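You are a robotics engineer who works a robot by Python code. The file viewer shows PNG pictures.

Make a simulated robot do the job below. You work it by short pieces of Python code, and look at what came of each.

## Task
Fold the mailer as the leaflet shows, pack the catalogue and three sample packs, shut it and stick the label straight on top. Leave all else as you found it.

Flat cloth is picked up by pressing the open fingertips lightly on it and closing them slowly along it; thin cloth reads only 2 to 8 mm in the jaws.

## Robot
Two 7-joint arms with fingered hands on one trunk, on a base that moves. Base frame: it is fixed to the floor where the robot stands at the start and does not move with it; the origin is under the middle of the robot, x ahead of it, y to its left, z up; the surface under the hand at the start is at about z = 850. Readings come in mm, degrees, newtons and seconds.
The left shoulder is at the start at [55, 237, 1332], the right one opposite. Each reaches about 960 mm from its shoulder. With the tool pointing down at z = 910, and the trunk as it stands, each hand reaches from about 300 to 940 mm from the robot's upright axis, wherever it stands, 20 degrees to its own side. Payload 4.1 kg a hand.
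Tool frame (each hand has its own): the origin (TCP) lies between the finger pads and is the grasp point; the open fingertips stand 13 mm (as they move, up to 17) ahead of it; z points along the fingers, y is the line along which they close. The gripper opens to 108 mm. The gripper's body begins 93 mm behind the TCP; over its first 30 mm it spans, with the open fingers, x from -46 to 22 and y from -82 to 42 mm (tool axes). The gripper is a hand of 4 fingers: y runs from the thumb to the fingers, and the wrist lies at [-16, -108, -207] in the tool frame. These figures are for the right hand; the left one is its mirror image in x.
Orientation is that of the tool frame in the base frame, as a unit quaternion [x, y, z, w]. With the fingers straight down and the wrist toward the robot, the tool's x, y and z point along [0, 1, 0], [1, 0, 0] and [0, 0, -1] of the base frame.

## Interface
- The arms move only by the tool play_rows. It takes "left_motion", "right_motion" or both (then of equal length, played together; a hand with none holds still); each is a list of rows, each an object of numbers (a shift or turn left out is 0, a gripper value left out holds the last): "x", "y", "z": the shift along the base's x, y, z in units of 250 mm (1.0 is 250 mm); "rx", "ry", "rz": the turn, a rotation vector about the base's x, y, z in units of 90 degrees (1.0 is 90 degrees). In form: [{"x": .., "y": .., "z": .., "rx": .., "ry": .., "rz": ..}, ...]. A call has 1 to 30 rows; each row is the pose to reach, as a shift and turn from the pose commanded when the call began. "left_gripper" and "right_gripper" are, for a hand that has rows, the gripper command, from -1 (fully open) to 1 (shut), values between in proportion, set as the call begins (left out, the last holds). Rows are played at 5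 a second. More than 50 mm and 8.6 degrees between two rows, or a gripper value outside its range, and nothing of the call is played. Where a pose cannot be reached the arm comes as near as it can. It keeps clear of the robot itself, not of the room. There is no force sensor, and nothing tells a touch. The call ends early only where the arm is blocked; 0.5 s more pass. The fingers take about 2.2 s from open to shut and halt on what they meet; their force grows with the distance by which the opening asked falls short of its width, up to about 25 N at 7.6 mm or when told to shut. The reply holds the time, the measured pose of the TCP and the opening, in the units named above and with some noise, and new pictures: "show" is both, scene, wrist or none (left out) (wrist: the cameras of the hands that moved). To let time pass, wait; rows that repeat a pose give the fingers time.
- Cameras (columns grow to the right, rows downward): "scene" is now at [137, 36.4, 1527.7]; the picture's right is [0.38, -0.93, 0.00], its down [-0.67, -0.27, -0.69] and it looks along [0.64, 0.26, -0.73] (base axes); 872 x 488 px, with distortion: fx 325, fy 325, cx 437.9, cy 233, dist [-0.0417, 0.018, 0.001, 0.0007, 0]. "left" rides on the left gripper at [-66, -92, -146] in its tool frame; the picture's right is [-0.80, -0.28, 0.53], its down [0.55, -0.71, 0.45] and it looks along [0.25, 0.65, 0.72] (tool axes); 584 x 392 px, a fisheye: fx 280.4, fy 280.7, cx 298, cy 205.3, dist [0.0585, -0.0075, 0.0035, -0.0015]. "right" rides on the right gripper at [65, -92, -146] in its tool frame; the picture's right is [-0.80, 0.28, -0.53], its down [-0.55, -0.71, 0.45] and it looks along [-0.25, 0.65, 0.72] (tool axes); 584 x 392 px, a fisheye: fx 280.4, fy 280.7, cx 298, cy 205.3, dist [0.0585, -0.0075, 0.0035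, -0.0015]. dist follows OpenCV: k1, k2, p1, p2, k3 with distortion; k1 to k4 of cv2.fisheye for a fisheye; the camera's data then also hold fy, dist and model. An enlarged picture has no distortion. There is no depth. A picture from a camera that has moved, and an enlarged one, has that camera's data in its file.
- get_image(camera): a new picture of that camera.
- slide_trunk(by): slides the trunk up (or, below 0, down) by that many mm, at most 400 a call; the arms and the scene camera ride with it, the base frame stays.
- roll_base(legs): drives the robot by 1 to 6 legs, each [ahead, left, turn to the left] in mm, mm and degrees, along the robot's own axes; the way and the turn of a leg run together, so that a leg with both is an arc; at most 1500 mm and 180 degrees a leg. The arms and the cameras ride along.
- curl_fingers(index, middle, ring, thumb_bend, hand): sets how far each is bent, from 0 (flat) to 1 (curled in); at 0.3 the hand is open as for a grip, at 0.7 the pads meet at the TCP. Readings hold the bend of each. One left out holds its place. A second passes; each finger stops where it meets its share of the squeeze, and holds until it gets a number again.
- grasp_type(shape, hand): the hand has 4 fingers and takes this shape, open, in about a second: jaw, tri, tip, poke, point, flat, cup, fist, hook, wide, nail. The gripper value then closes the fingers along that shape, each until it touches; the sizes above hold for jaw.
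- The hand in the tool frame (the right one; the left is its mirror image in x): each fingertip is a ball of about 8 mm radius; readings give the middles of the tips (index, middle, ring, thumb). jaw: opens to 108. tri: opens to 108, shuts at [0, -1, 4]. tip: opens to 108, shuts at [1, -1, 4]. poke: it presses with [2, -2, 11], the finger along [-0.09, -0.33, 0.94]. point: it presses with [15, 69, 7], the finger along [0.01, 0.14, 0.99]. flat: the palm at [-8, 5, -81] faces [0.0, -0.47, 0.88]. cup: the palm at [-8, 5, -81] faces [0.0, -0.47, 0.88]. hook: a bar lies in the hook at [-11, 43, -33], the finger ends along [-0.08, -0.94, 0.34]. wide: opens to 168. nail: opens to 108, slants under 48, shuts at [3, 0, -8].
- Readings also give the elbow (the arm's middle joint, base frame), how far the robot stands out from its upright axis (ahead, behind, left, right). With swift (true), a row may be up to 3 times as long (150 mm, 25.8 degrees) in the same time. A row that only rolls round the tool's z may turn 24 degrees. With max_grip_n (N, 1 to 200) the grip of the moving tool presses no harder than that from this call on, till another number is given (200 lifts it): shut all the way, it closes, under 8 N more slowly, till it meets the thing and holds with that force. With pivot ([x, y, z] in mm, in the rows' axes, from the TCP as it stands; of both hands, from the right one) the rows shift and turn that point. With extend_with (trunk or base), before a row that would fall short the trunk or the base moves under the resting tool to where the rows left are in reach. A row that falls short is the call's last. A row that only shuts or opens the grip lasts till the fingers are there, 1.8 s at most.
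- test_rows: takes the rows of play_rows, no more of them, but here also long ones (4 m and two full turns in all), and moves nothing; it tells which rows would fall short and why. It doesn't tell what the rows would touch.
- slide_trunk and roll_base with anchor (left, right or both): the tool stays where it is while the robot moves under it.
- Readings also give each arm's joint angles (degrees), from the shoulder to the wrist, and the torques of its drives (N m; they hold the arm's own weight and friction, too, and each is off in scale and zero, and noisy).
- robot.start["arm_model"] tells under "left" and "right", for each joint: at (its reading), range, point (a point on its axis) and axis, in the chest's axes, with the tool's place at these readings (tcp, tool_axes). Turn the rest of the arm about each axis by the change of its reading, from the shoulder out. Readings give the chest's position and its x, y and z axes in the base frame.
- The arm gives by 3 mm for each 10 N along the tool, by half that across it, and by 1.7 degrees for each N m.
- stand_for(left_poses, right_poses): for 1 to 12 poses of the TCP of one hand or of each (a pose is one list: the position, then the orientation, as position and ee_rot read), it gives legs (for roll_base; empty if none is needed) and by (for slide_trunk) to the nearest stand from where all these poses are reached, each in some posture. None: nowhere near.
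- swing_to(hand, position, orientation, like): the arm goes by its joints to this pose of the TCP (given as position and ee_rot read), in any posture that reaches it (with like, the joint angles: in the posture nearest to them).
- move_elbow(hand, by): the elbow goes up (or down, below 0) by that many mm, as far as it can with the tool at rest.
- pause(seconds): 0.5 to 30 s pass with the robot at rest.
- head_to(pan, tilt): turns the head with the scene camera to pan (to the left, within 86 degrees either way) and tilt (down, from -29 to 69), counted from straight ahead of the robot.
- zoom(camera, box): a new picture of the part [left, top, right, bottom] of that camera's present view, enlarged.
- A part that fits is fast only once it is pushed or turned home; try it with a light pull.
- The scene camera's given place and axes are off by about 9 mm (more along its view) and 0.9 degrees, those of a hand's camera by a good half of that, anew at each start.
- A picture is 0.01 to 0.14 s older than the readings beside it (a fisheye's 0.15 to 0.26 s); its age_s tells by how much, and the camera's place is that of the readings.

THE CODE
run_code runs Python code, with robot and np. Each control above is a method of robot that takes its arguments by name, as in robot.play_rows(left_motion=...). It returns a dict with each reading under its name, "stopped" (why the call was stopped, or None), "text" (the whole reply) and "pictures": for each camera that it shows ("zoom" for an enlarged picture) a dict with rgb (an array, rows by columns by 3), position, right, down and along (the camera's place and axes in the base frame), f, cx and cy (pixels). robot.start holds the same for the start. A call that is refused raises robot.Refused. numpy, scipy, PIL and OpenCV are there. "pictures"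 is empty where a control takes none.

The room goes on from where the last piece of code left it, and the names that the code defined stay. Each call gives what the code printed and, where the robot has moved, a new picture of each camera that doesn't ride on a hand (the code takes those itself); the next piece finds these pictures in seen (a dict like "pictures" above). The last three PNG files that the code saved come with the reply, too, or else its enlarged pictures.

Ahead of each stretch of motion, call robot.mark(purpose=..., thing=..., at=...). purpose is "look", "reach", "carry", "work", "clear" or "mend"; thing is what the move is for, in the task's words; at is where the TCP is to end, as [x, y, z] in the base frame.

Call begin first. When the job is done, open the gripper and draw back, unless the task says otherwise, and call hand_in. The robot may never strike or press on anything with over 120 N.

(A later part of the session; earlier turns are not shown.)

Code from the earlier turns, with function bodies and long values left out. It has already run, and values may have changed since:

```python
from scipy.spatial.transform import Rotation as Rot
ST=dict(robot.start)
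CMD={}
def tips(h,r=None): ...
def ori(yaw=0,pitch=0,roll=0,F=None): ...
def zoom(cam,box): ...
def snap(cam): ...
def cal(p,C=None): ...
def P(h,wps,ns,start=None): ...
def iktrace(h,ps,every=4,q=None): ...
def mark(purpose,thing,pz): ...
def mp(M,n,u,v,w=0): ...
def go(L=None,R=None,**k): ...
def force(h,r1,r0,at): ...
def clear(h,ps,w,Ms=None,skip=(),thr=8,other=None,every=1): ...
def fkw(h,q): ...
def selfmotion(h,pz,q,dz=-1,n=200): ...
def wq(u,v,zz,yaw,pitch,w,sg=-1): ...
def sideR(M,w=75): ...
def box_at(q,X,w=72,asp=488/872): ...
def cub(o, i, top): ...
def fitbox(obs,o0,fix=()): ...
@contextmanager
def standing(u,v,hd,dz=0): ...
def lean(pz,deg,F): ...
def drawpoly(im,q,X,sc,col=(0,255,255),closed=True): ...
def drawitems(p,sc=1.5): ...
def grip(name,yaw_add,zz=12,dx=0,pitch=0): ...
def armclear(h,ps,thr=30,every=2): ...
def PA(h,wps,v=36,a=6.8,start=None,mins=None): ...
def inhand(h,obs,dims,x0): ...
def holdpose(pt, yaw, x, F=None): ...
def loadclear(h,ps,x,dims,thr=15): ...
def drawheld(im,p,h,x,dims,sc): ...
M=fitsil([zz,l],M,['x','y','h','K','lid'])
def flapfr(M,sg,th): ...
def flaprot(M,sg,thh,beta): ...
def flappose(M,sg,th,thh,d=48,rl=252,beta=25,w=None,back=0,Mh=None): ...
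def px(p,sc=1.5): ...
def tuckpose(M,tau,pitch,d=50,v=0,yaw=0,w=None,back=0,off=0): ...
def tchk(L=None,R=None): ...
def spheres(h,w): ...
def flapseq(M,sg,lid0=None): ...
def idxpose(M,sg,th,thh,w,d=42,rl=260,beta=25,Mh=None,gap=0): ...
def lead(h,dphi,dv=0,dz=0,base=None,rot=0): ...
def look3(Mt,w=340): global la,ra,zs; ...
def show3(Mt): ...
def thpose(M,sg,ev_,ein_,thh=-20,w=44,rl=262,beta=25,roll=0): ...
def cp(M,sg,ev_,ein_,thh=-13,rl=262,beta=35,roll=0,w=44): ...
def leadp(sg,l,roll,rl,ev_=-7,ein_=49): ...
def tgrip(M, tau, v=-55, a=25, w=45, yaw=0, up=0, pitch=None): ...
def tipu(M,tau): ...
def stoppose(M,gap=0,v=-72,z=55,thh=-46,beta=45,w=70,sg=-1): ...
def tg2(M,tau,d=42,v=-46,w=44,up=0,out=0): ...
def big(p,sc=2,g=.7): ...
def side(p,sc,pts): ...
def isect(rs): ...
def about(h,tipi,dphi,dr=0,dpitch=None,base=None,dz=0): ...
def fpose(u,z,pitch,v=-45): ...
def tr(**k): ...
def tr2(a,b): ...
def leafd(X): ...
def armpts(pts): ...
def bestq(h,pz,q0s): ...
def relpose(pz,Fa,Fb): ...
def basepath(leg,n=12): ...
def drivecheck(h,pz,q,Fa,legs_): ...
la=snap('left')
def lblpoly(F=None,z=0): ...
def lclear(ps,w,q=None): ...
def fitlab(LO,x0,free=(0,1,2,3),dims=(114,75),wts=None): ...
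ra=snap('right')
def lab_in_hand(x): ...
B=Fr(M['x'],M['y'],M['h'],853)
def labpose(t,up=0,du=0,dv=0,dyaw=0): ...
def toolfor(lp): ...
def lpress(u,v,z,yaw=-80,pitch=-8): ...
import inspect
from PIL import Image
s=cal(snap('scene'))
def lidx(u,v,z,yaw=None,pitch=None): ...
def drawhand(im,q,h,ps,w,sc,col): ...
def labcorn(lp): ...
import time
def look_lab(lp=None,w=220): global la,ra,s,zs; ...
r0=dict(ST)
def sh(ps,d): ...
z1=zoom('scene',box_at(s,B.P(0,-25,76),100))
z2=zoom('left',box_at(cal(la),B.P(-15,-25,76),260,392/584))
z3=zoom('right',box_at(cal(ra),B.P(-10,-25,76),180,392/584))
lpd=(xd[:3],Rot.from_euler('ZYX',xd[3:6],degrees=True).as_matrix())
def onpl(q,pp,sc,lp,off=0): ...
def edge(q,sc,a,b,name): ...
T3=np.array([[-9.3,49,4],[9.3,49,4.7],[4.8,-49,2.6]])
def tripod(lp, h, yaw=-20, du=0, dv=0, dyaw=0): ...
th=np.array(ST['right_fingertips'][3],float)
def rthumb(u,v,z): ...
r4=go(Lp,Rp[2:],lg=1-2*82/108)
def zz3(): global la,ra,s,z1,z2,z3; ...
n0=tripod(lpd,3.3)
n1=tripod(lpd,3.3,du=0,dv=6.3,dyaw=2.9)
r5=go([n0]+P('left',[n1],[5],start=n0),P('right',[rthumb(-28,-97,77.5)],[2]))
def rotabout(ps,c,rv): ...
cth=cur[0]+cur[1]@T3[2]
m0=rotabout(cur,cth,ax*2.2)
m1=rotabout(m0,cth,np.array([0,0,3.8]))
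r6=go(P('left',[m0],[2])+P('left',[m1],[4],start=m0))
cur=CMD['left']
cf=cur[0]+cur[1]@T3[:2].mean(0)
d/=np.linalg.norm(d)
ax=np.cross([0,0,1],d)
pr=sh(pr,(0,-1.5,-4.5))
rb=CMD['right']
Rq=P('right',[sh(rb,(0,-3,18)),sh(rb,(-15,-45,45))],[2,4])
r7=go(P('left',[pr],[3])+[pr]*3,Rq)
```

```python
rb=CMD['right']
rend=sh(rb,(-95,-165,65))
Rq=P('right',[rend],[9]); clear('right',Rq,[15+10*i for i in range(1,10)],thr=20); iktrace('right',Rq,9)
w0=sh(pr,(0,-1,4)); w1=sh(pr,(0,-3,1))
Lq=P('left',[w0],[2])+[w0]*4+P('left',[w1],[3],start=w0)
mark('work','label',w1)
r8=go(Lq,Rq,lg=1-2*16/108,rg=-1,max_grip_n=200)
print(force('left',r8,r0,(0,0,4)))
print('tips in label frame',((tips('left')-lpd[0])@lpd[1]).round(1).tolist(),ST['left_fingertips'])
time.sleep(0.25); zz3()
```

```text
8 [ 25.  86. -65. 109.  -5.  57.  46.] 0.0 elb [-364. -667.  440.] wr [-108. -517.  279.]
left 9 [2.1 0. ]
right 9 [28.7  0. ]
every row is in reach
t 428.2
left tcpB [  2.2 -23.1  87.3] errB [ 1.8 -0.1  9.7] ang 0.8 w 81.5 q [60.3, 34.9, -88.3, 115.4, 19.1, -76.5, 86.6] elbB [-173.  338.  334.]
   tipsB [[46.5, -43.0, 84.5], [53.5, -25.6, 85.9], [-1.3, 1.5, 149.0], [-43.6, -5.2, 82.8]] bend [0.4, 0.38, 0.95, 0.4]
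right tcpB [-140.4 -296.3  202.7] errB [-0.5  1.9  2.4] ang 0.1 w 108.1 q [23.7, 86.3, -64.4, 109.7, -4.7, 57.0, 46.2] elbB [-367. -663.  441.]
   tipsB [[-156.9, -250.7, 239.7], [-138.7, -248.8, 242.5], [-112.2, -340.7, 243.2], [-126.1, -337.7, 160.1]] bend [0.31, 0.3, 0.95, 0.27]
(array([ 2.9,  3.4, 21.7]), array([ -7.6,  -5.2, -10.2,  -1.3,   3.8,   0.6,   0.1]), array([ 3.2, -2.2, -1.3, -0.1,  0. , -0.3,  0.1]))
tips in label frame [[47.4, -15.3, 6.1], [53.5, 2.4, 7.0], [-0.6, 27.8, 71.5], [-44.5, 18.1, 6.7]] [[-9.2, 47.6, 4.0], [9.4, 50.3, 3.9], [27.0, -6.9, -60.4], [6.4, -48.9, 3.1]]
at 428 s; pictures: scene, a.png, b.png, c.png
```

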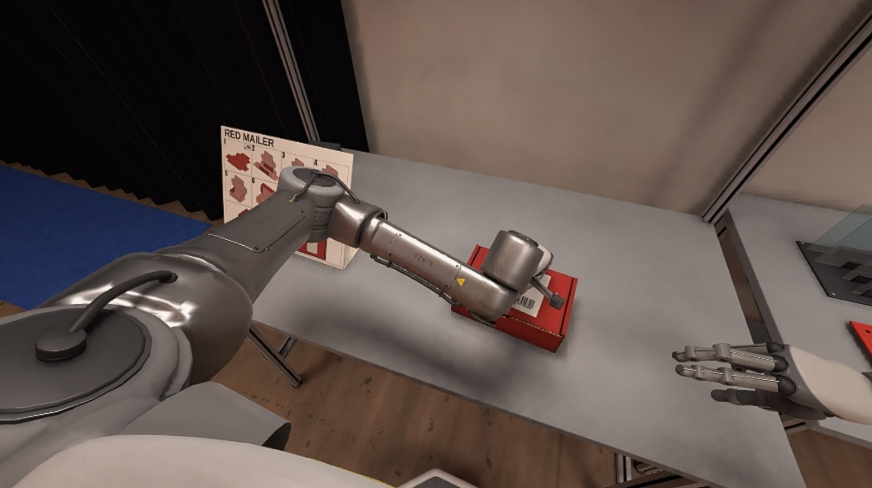

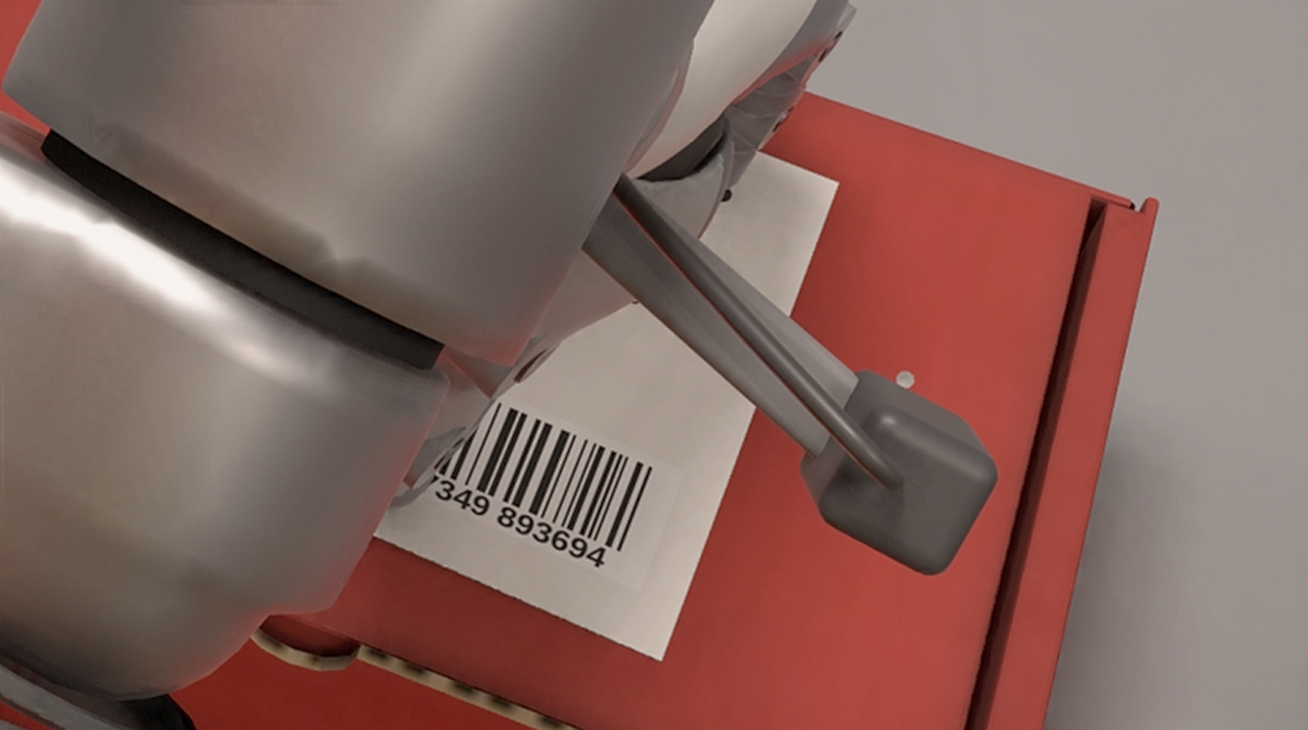

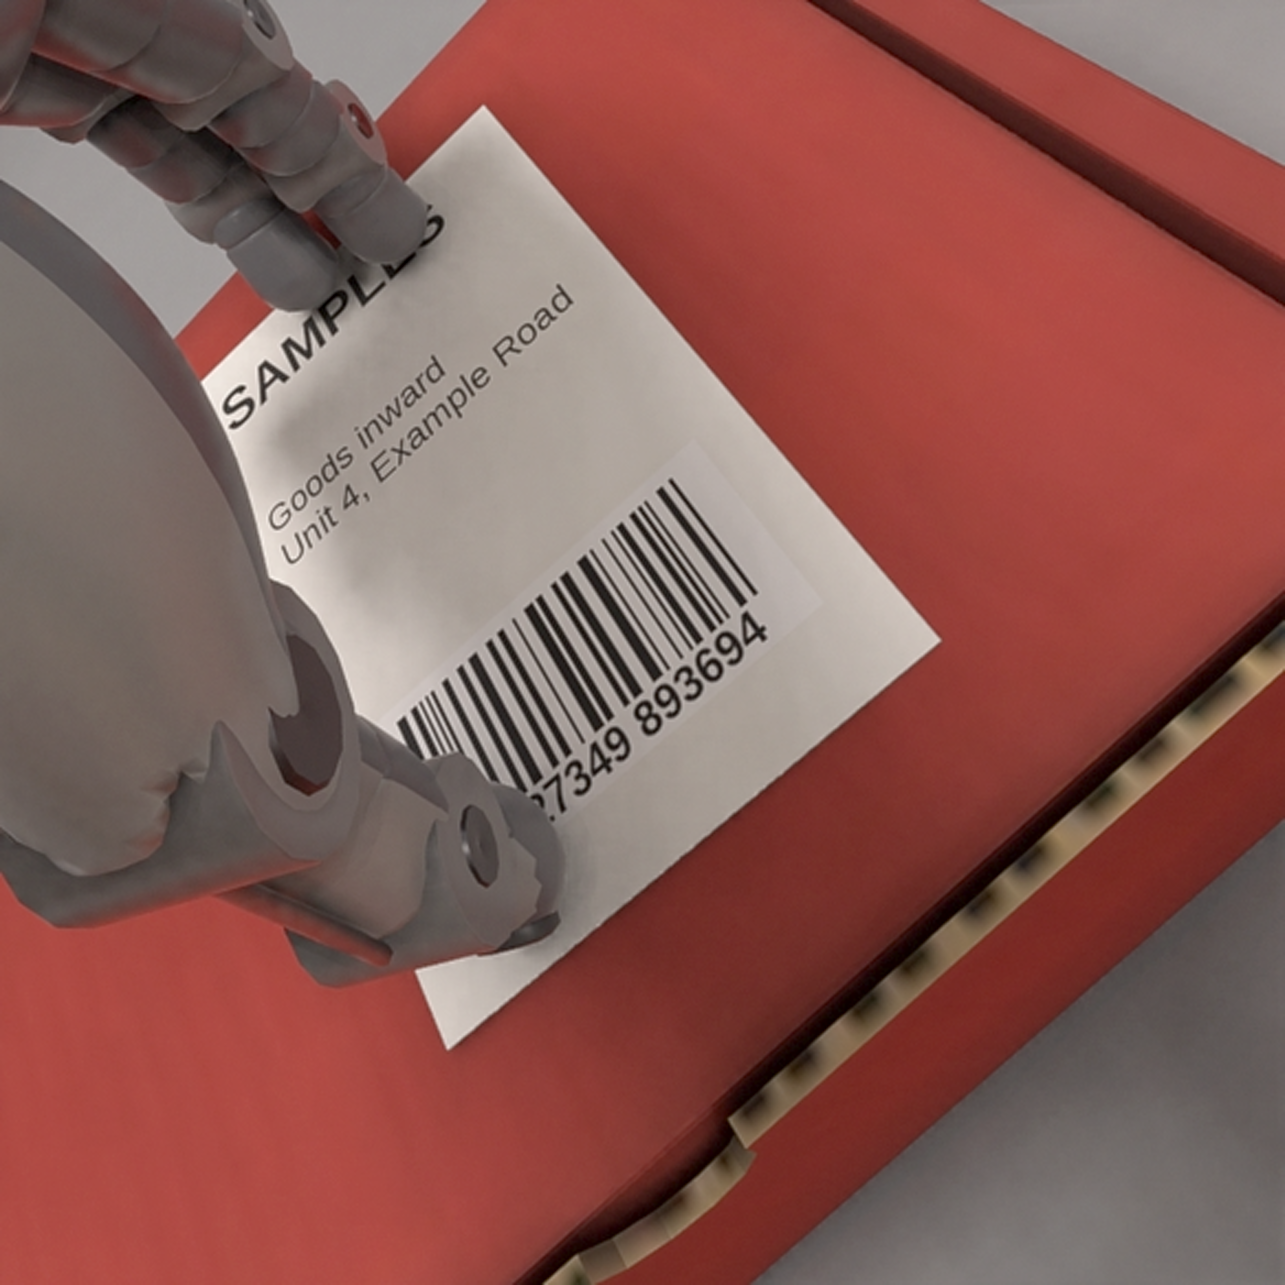

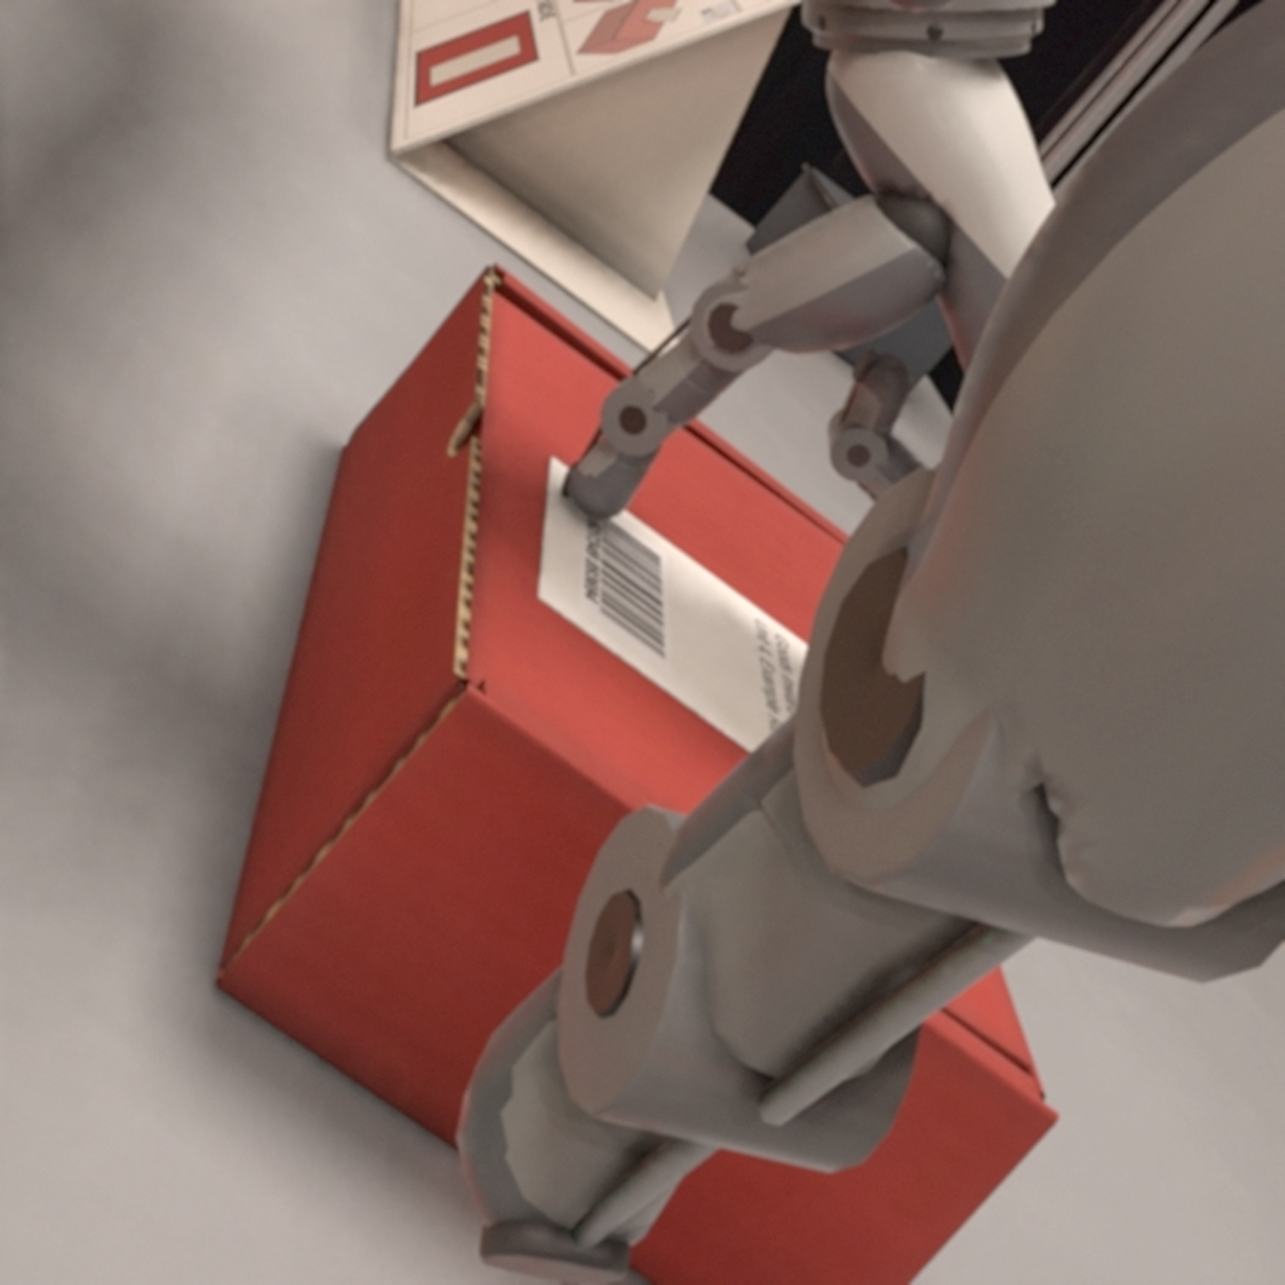

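```python
def mid(h): return tripod(lpd,h,yaw=-16,dv=1)
Lq=[sh(w1,(0,0,9))]+P('left',[mid(20)],[2],start=sh(w1,(0,0,9)))+P('left',[mid(22),mid(14)],[3,3],start=mid(20))
mark('work','label',mid(-3))
r9=go(Lq,lg=1-2*24/108)
print(ST['left_fingertips'])
assert ST['left_gripper_width']<40
r10=go(P('left',[mid(-3)],[4])+[mid(-3)]*3)
print(force('left',r10,r9,(0,0,4)))
print('tips in label frame',((tips('left')-lpd[0])@lpd[1]).round(1).tolist())
time.sleep(0.25); zz3()
```

```text
left 9 [9.  1.6]
every row is in reach
t 430.3
left tcpB [ -1.2 -27.6  94.8] errB [-0.  -0.6  0.3] ang 0.2 w 82.3 q [60.3, 35.5, -88.0, 117.1, 18.5, -76.0, 85.1] elbB [-179.  344.  338.]
   tipsB [[42.5, -49.9, 91.6], [47.6, -31.9, 93.8], [-4.2, -2.6, 156.4], [-47.2, -9.5, 91.2]] bend [0.39, 0.4, 0.95, 0.4]
right tcpB [-138.3 -296.4  200.7] errB [1.7 1.8 0.4] ang 0.2 w 108.1 q [23.7, 86.5, -64.4, 110.0, -4.7, 56.8, 46.2] elbB [-367. -664.  443.]
   tipsB [[-154.7, -250.8, 237.7], [-136.6, -248.9, 240.5], [-110.0, -340.8, 241.1], [-124.0, -337.8, 158.1]] bend [0.31, 0.3, 0.95, 0.27]
[[-9.7, 47.9, 4.8], [9.1, 48.0, 3.8], [27.0, -6.9, -60.4], [4.6, -49.4, 1.6]]
Traceback (most recent call last):
  File "code259", line 6, in <module>
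    assert ST['left_gripper_width']<40
           ^^^^^^^^^^^^^^^^^^^^^^^^^^^
AssertionError
at 430 s; pictures: scene
```

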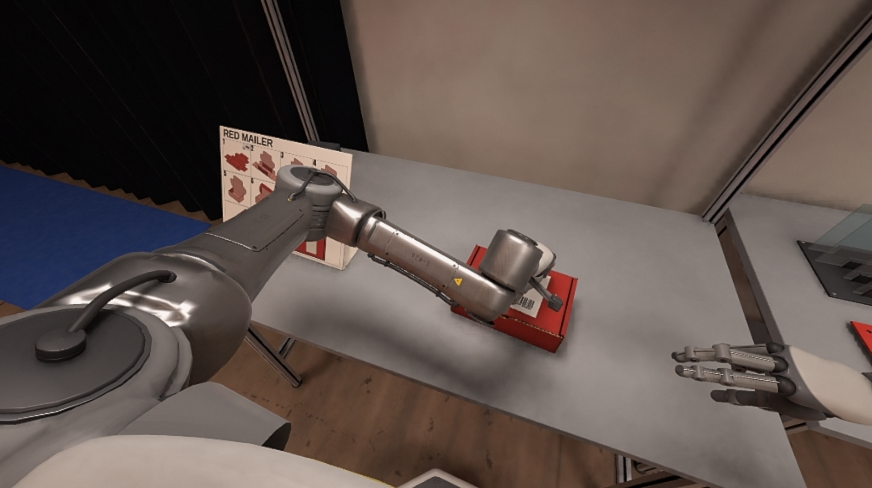

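```python
Rm=tripod(lpd,0,yaw=-20)[1]
fm=np.array([-0.5,60.8,4.2])
def fpress(h,du=0,dv=0): return (lpd[0]+lpd[1]@[du,dv,h]-Rm@fm,Rm)
Lq=P('left',[fpress(24,22,0),fpress(14)],[3,3])
Lq2=P('left',[fpress(-7)],[4],start=fpress(14))+[fpress(-7)]*3
clear('left',Lq+Lq2[:4],108,thr=12); iktrace('left',Lq+Lq2,13)
mark('work','label',fpress(-7))
r9=go(Lq,lg=-1)
print(ST['left_fingertips'])
tt=B.inv(tips('left')); assert tt[3][0]<-95 and abs(tt[:2,0].mean())<20
r10=go(Lq2)
print(force('left',r10,r9,fm))
print('tips in label frame',((tips('left')-lpd[0])@lpd[1]).round(1).tolist())
time.sleep(0.25); zz3()
```

```text
left lid 0:thT+10 4:idxT+11 5:idxT+8 6:idxT+3 7:idxT-3 8:idxT-8 9:midT-7
12 [ 55.  40. -92. 124.  11. -74.  85.] 0.0 elb [-206.  373.  321.] wr [-166.   40.  274.]
left 6 [16.8  1.8]
every row is in reach
t 432.0
left tcpB [-57.1  -4.5  91.6] errB [ 0.3 -0.2 -1.1] ang 0.3 w 104.7 q [56.9, 40.4, -90.9, 126.6, 12.8, -77.4, 85.2] elbB [-200.  375.  328.]
   tipsB [[-2.7, -34.3, 89.3], [4.0, -16.6, 90.1], [-58.4, 20.5, 153.2], [-112.0, 23.2, 87.4]] bend [0.3, 0.3, 0.95, 0.31]
right tcpB [-138.7 -296.5  200.9] errB [1.2 1.7 0.6] ang 0.2 w 108.1 q [23.6, 86.5, -64.4, 109.9, -4.7, 56.9, 46.1] elbB [-367. -664.  443.]
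   tipsB [[-155.1, -251.0, 237.9], [-137.0, -249.1, 240.7], [-110.5, -340.9, 241.3], [-124.4, -338.0, 158.3]] bend [0.31, 0.3, 0.95, 0.27]
[[-9.8, 61.1, 4.5], [9.1, 61.4, 4.9], [27.0, -6.9, -60.4], [7.3, -61.2, 1.9]]
left 7 [6.5 0. ]
every row is in reach
t 433.6
left tcpB [-57.   -5.5  81.7] errB [-0.3 -1.5 10. ] ang 2.8 w 105.6 q [55.3, 40.1, -92.5, 124.9, 7.7, -75.9, 86.5] elbB [-209.  377.  320.]
   tipsB [[-1.3, -35.1, 83.2], [5.6, -17.6, 84.6], [-61.0, 20.5, 142.8], [-111.6, 22.2, 74.6]] bend [0.3, 0.29, 0.95, 0.31]
right tcpB [-140.2 -296.3  201.8] errB [-0.3  1.9  1.5] ang 0.2 w 108.1 q [23.8, 86.2, -64.5, 109.6, -4.8, 57.1, 46.2] elbB [-365. -666.  441.]
   tipsB [[-156.6, -250.8, 238.8], [-138.5, -248.8, 241.6], [-111.9, -340.7, 242.2], [-125.9, -337.8, 159.2]] bend [0.31, 0.3, 0.95, 0.27]
(array([-1. ,  1.9, 23. ]), array([-8.6, -0.2, -9.2, -4. ,  5.2,  0.3, -0.1]), array([1.7, 0.3, 0.2, 0.2, 0.2, 0. , 0.2]))
tips in label frame [[-0.8, -9.8, 6.2], [5.3, 8.1, 7.1], [-61.3, 43.8, 66.9], [-114.0, 41.9, 0.3]]
at 434 s; pictures: scene, a.png, b.png, c.png
```

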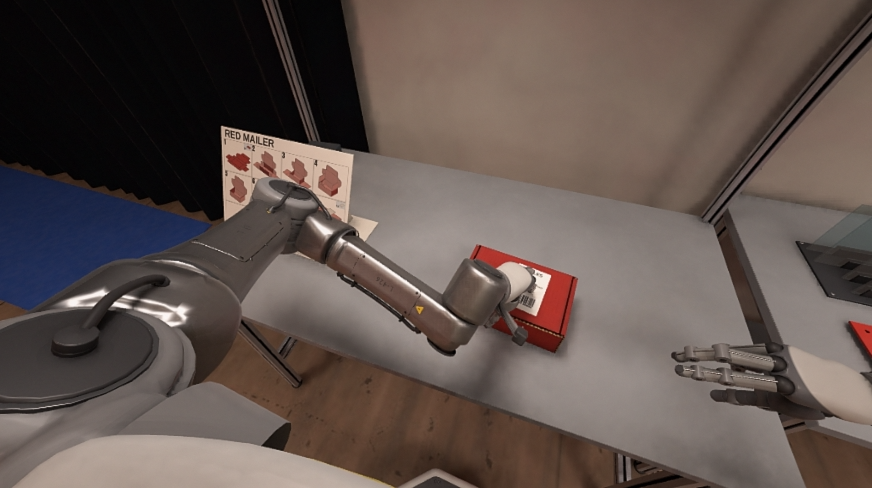

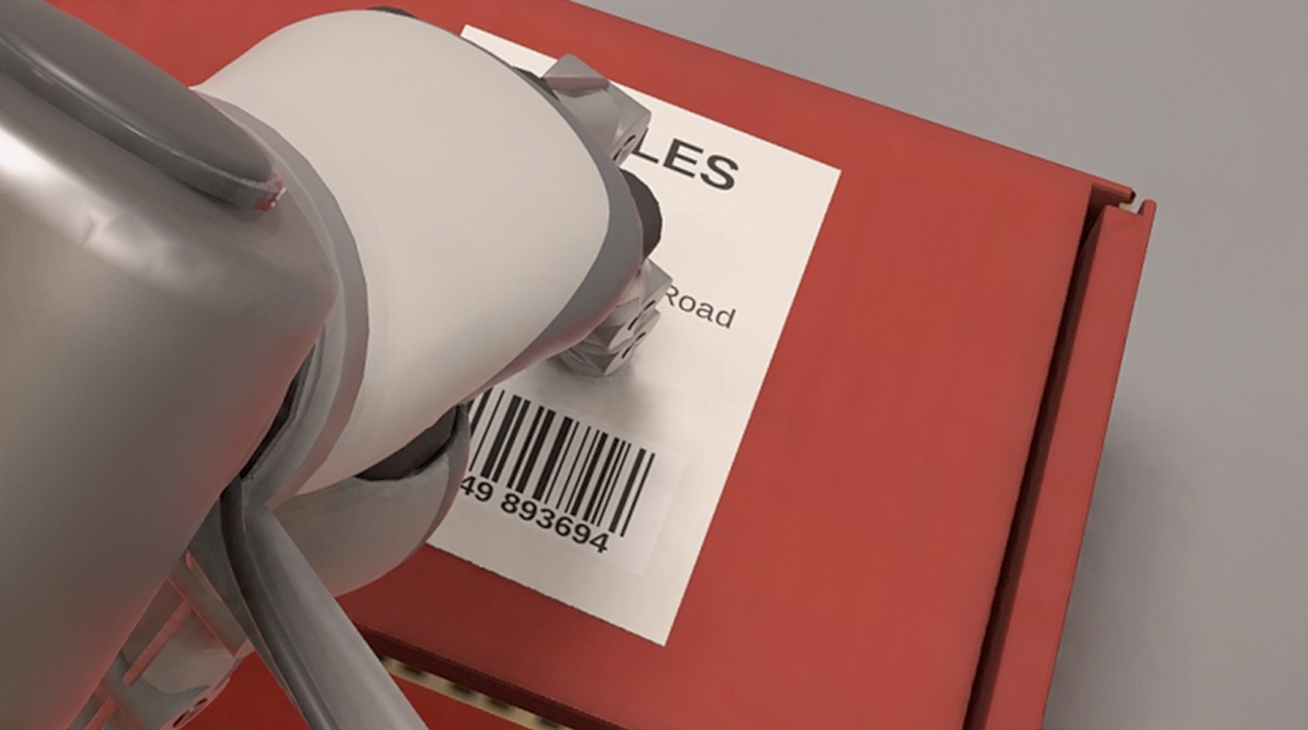

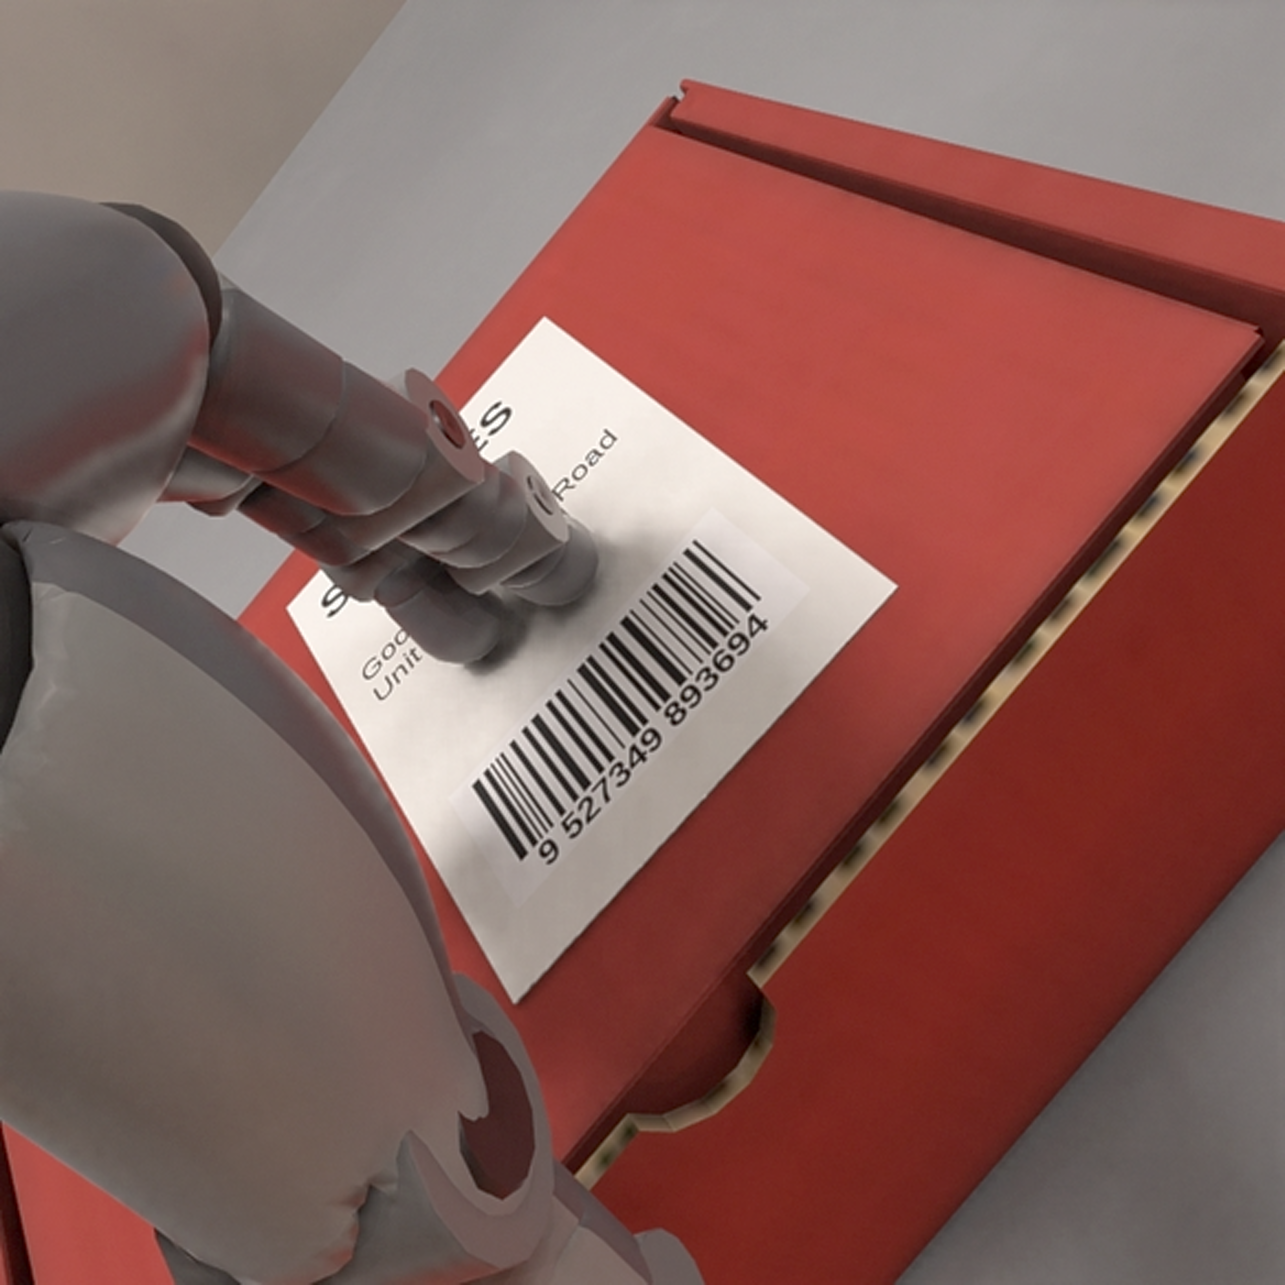

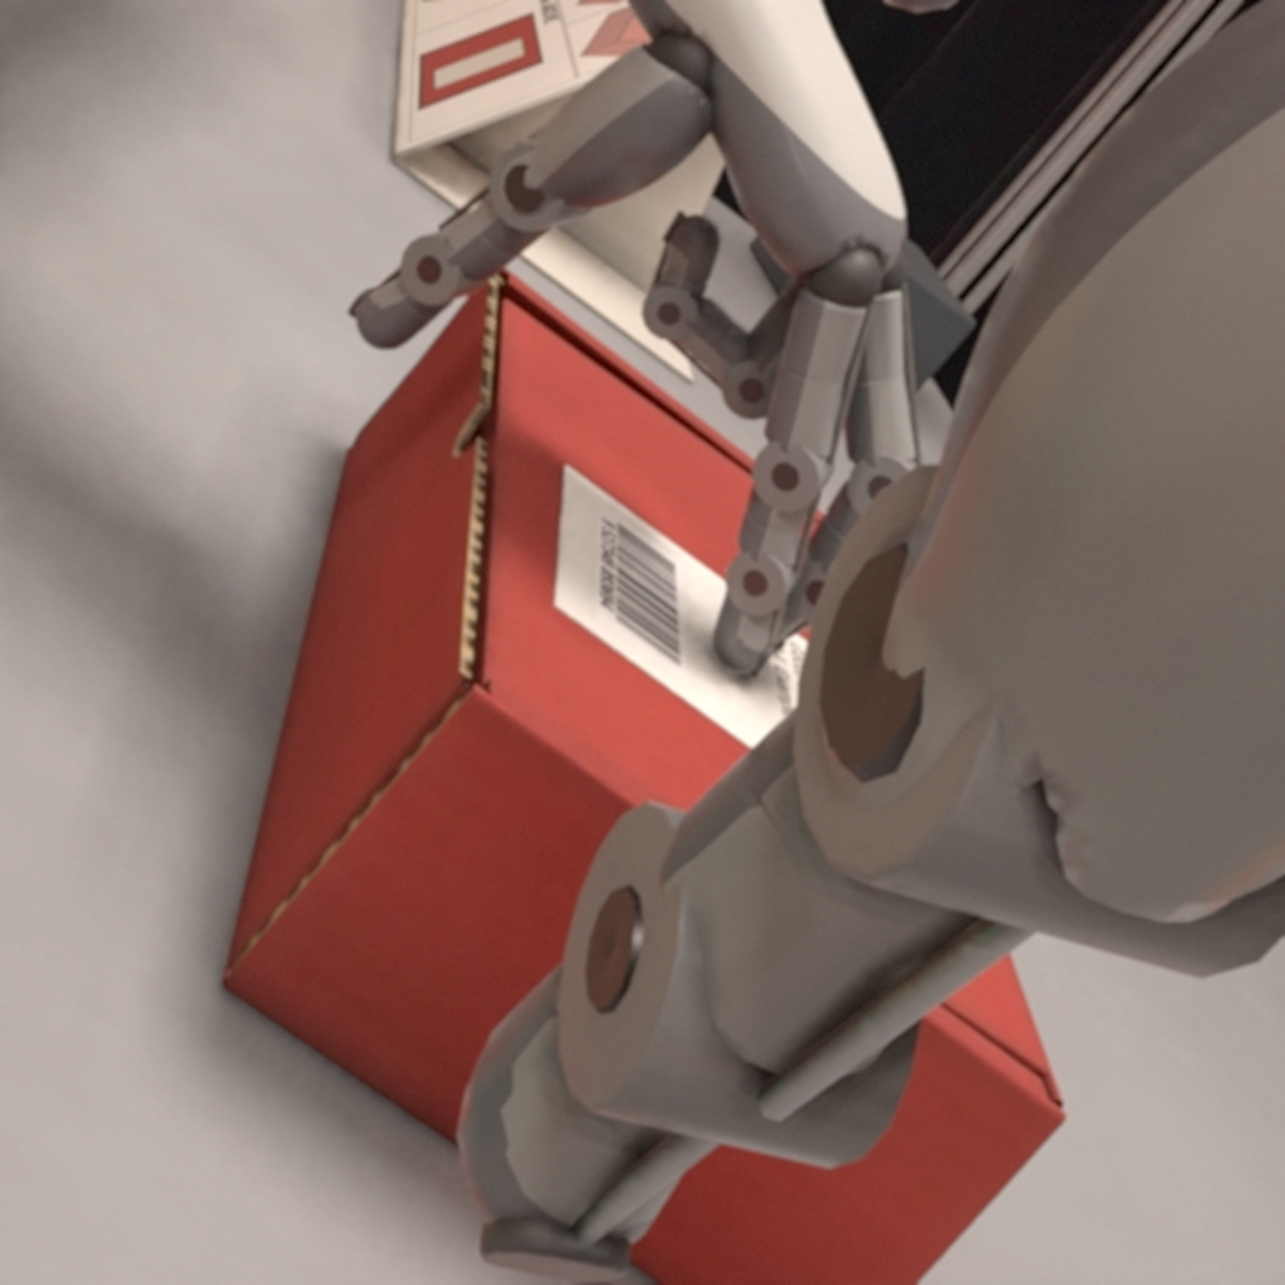

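```python
a0=fpress(-3,-4); a1=fpress(4,-4.5); a2=fpress(22,-4)
Re=ori(-10,20,0); lend=(B.P(-190,215,185),Re)
Lq=[a0,a1,a2]+PA('left',[sh(fpress(70,-30,45),(0,0,0)),lend],start=a2,v=38,mins=[2,5])
clear('left',Lq,108,thr=15); iktrace('left',Lq,3)
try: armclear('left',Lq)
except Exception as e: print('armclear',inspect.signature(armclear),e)
mark('clear','label',lend)
r11=go(Lq)
time.sleep(0.3)
s=cal(snap('scene')); z1=zoom('scene',box_at(s,mp(M,'base',0,0,50),170))
la=snap('left'); ra=snap('right')
z2=zoom('left',box_at(cal(la),B.P(0,0,50),230,392/584)); z3=zoom('right',box_at(cal(ra),B.P(0,0,50),200,392/584))
for n_,p_,sc in(('a',z1,1.5),('b',z2,2.2),('c',z3,2.2)):
    Image.fromarray(big(p_,sc,.75)).save(n_+'.png')
```

```text
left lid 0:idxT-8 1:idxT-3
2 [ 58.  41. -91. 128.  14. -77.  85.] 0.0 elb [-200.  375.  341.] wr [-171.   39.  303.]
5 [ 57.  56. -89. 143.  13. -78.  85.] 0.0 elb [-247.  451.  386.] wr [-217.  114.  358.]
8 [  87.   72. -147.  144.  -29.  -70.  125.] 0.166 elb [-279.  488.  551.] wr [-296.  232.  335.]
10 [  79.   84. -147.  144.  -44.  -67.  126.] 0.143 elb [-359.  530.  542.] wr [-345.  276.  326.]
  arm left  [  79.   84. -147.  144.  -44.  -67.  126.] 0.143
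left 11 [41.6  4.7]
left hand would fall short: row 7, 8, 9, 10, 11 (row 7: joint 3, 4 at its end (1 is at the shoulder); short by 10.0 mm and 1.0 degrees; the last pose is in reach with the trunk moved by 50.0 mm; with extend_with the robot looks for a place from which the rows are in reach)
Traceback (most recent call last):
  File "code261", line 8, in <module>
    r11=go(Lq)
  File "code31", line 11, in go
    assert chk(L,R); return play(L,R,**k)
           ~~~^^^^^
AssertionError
at 434 s; pictures: scene
```

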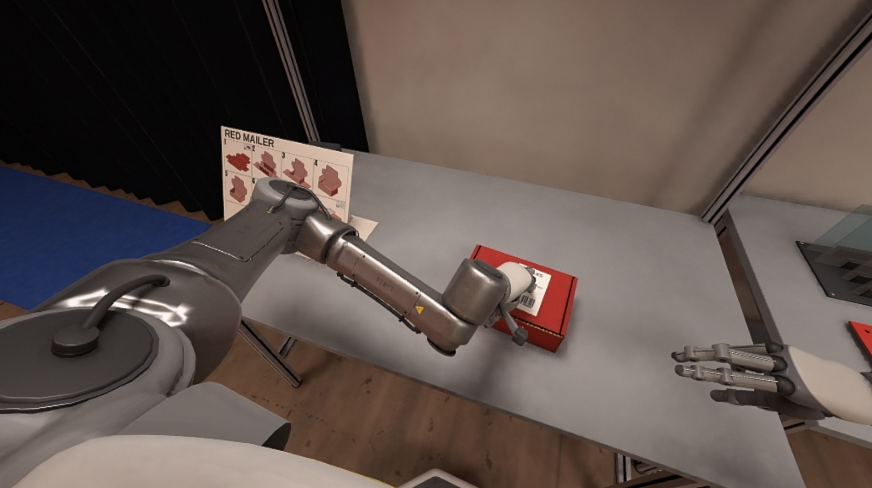

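```python
for pt,yw,pi_ in(((-100,250,160),-20,25),((-90,240,165),-25,25),((-110,265,150),-20,30)):
    lend=(B.P(*pt),ori(yw,pi_,0))
    Lq=[a0,a1,a2]+PA('left',[fpress(55,0,50),lend],start=a2,v=36,mins=[2,6])
    print(pt,len(Lq)); clear('left',Lq[3:],108,thr=40); iktrace('left',Lq,4); print(tchk(Lq))
    nm,A=spheres('left',108); X=lend[0]+A[:,:3]@lend[1].T; XB=B.inv(X)
    print('dist to box',(np.linalg.norm(np.maximum(np.abs(XB-[0,0,38])-[80,125,42],0),axis=1)-A[:,3]).min().round(0))
```

```text
(-100, 250, 160) 11
   left lid 0:idxT+33
3 [ 59.  45. -90. 130.  16. -76.  84.] 0.0 elb [-206.  395.  358.] wr [-168.   60.  320.]
7 [ 46.  73. -85. 138.  -2. -54.  85.] 0.0 elb [-343.  521.  413.] wr [-213.  220.  330.]
10 [ 20.  88. -67. 129. -38. -29. 110.] 0.0 elb [-465.  557.  447.] wr [-269.  329.  302.]
every row is in reach
dist to box 133.0
(-90, 240, 165) 11
   left lid 0:idxT+32
3 [ 59.  45. -90. 130.  16. -76.  84.] 0.0 elb [-207.  396.  358.] wr [-168.   60.  320.]
7 [ 47.  73. -85. 137.  -0. -51.  83.] 0.0 elb [-340.  520.  417.] wr [-206.  221.  333.]
10 [ 20.  86. -63. 128. -35. -23. 106.] 0.0 elb [-463.  556.  439.] wr [-251.  333.  307.]
every row is in reach
dist to box 127.0
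(-110, 265, 150) 12
   left lid 0:idxT+33
3 [ 59.  45. -90. 130.  16. -76.  84.] 0.0 elb [-206.  396.  359.] wr [-168.   60.  321.]
7 [ 47.  70. -86. 137.  -2. -56.  84.] 0.0 elb [-333.  514.  404.] wr [-211.  209.  324.]
11 [ 10.  87. -58. 124. -57. -26. 126.] 0.0 elb [-491.  558.  436.] wr [-290.  348.  275.]
every row is in reach
dist to box 141.0
at 434 s; pictures: scene
```

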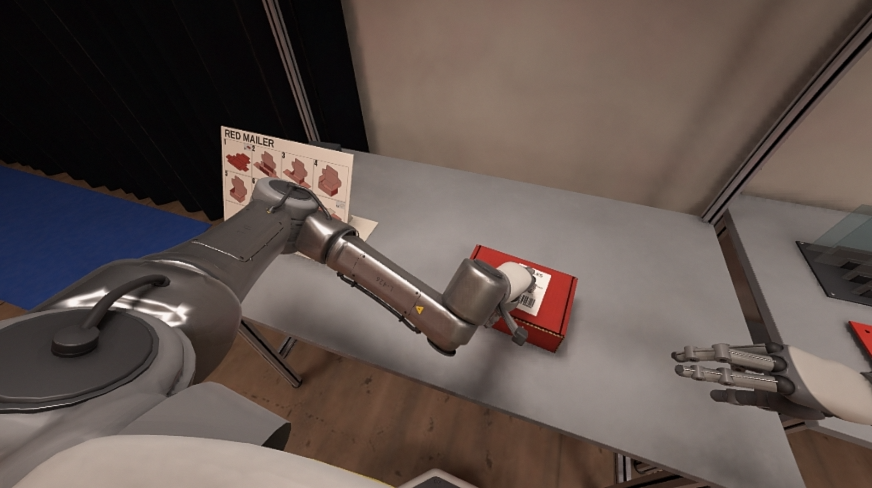

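```python
lend=(B.P(-100,250,160),ori(-20,25,0))
Lq=[a0,a1,a2]+PA('left',[fpress(55,0,50),lend],start=a2,v=36,mins=[2,6])
mark('clear','label',lend)
r11=go(Lq)
time.sleep(0.3)
s=cal(snap('scene')); z1=zoom('scene',box_at(s,mp(M,'base',0,0,50),190))
la=snap('left'); ra=snap('right')
z2=zoom('left',box_at(cal(la),B.P(0,0,50),200,392/584)); z3=zoom('right',box_at(cal(ra),B.P(0,0,50),180,392/584))
for n_,p_,sc in(('a',z1,1.5),('b',z2,2.2),('c',z3,2.2)):
    Image.fromarray(big(p_,sc,.75)).save(n_+'.png')
```

```text
left 11 [43.3  5.3]
every row is in reach
t 436.8
left tcpB [-100.5  253.6  157.9] errB [-0.5  3.6 -2.1] ang 0.1 w 104.9 q [19.3, 87.6, -66.4, 129.8, -38.2, -29.7, 109.7] elbB [-464.  564.  443.]
   tipsB [[-49.5, 224.3, 180.0], [-43.2, 243.0, 179.2], [-121.2, 289.7, 209.8], [-149.4, 279.2, 130.4]] bend [0.3, 0.3, 0.95, 0.31]
right tcpB [-138.8 -294.8  201.7] errB [1.2 3.4 1.4] ang 0.2 w 108.1 q [23.7, 86.2, -64.5, 109.5, -4.8, 57.1, 46.1] elbB [-364. -665.  442.]
   tipsB [[-155.2, -249.3, 238.7], [-137.1, -247.4, 241.5], [-110.5, -339.2, 242.1], [-124.5, -336.3, 159.1]] bend [0.31, 0.3, 0.95, 0.27]
at 437 s; pictures: scene, a.png, b.png, c.png
```

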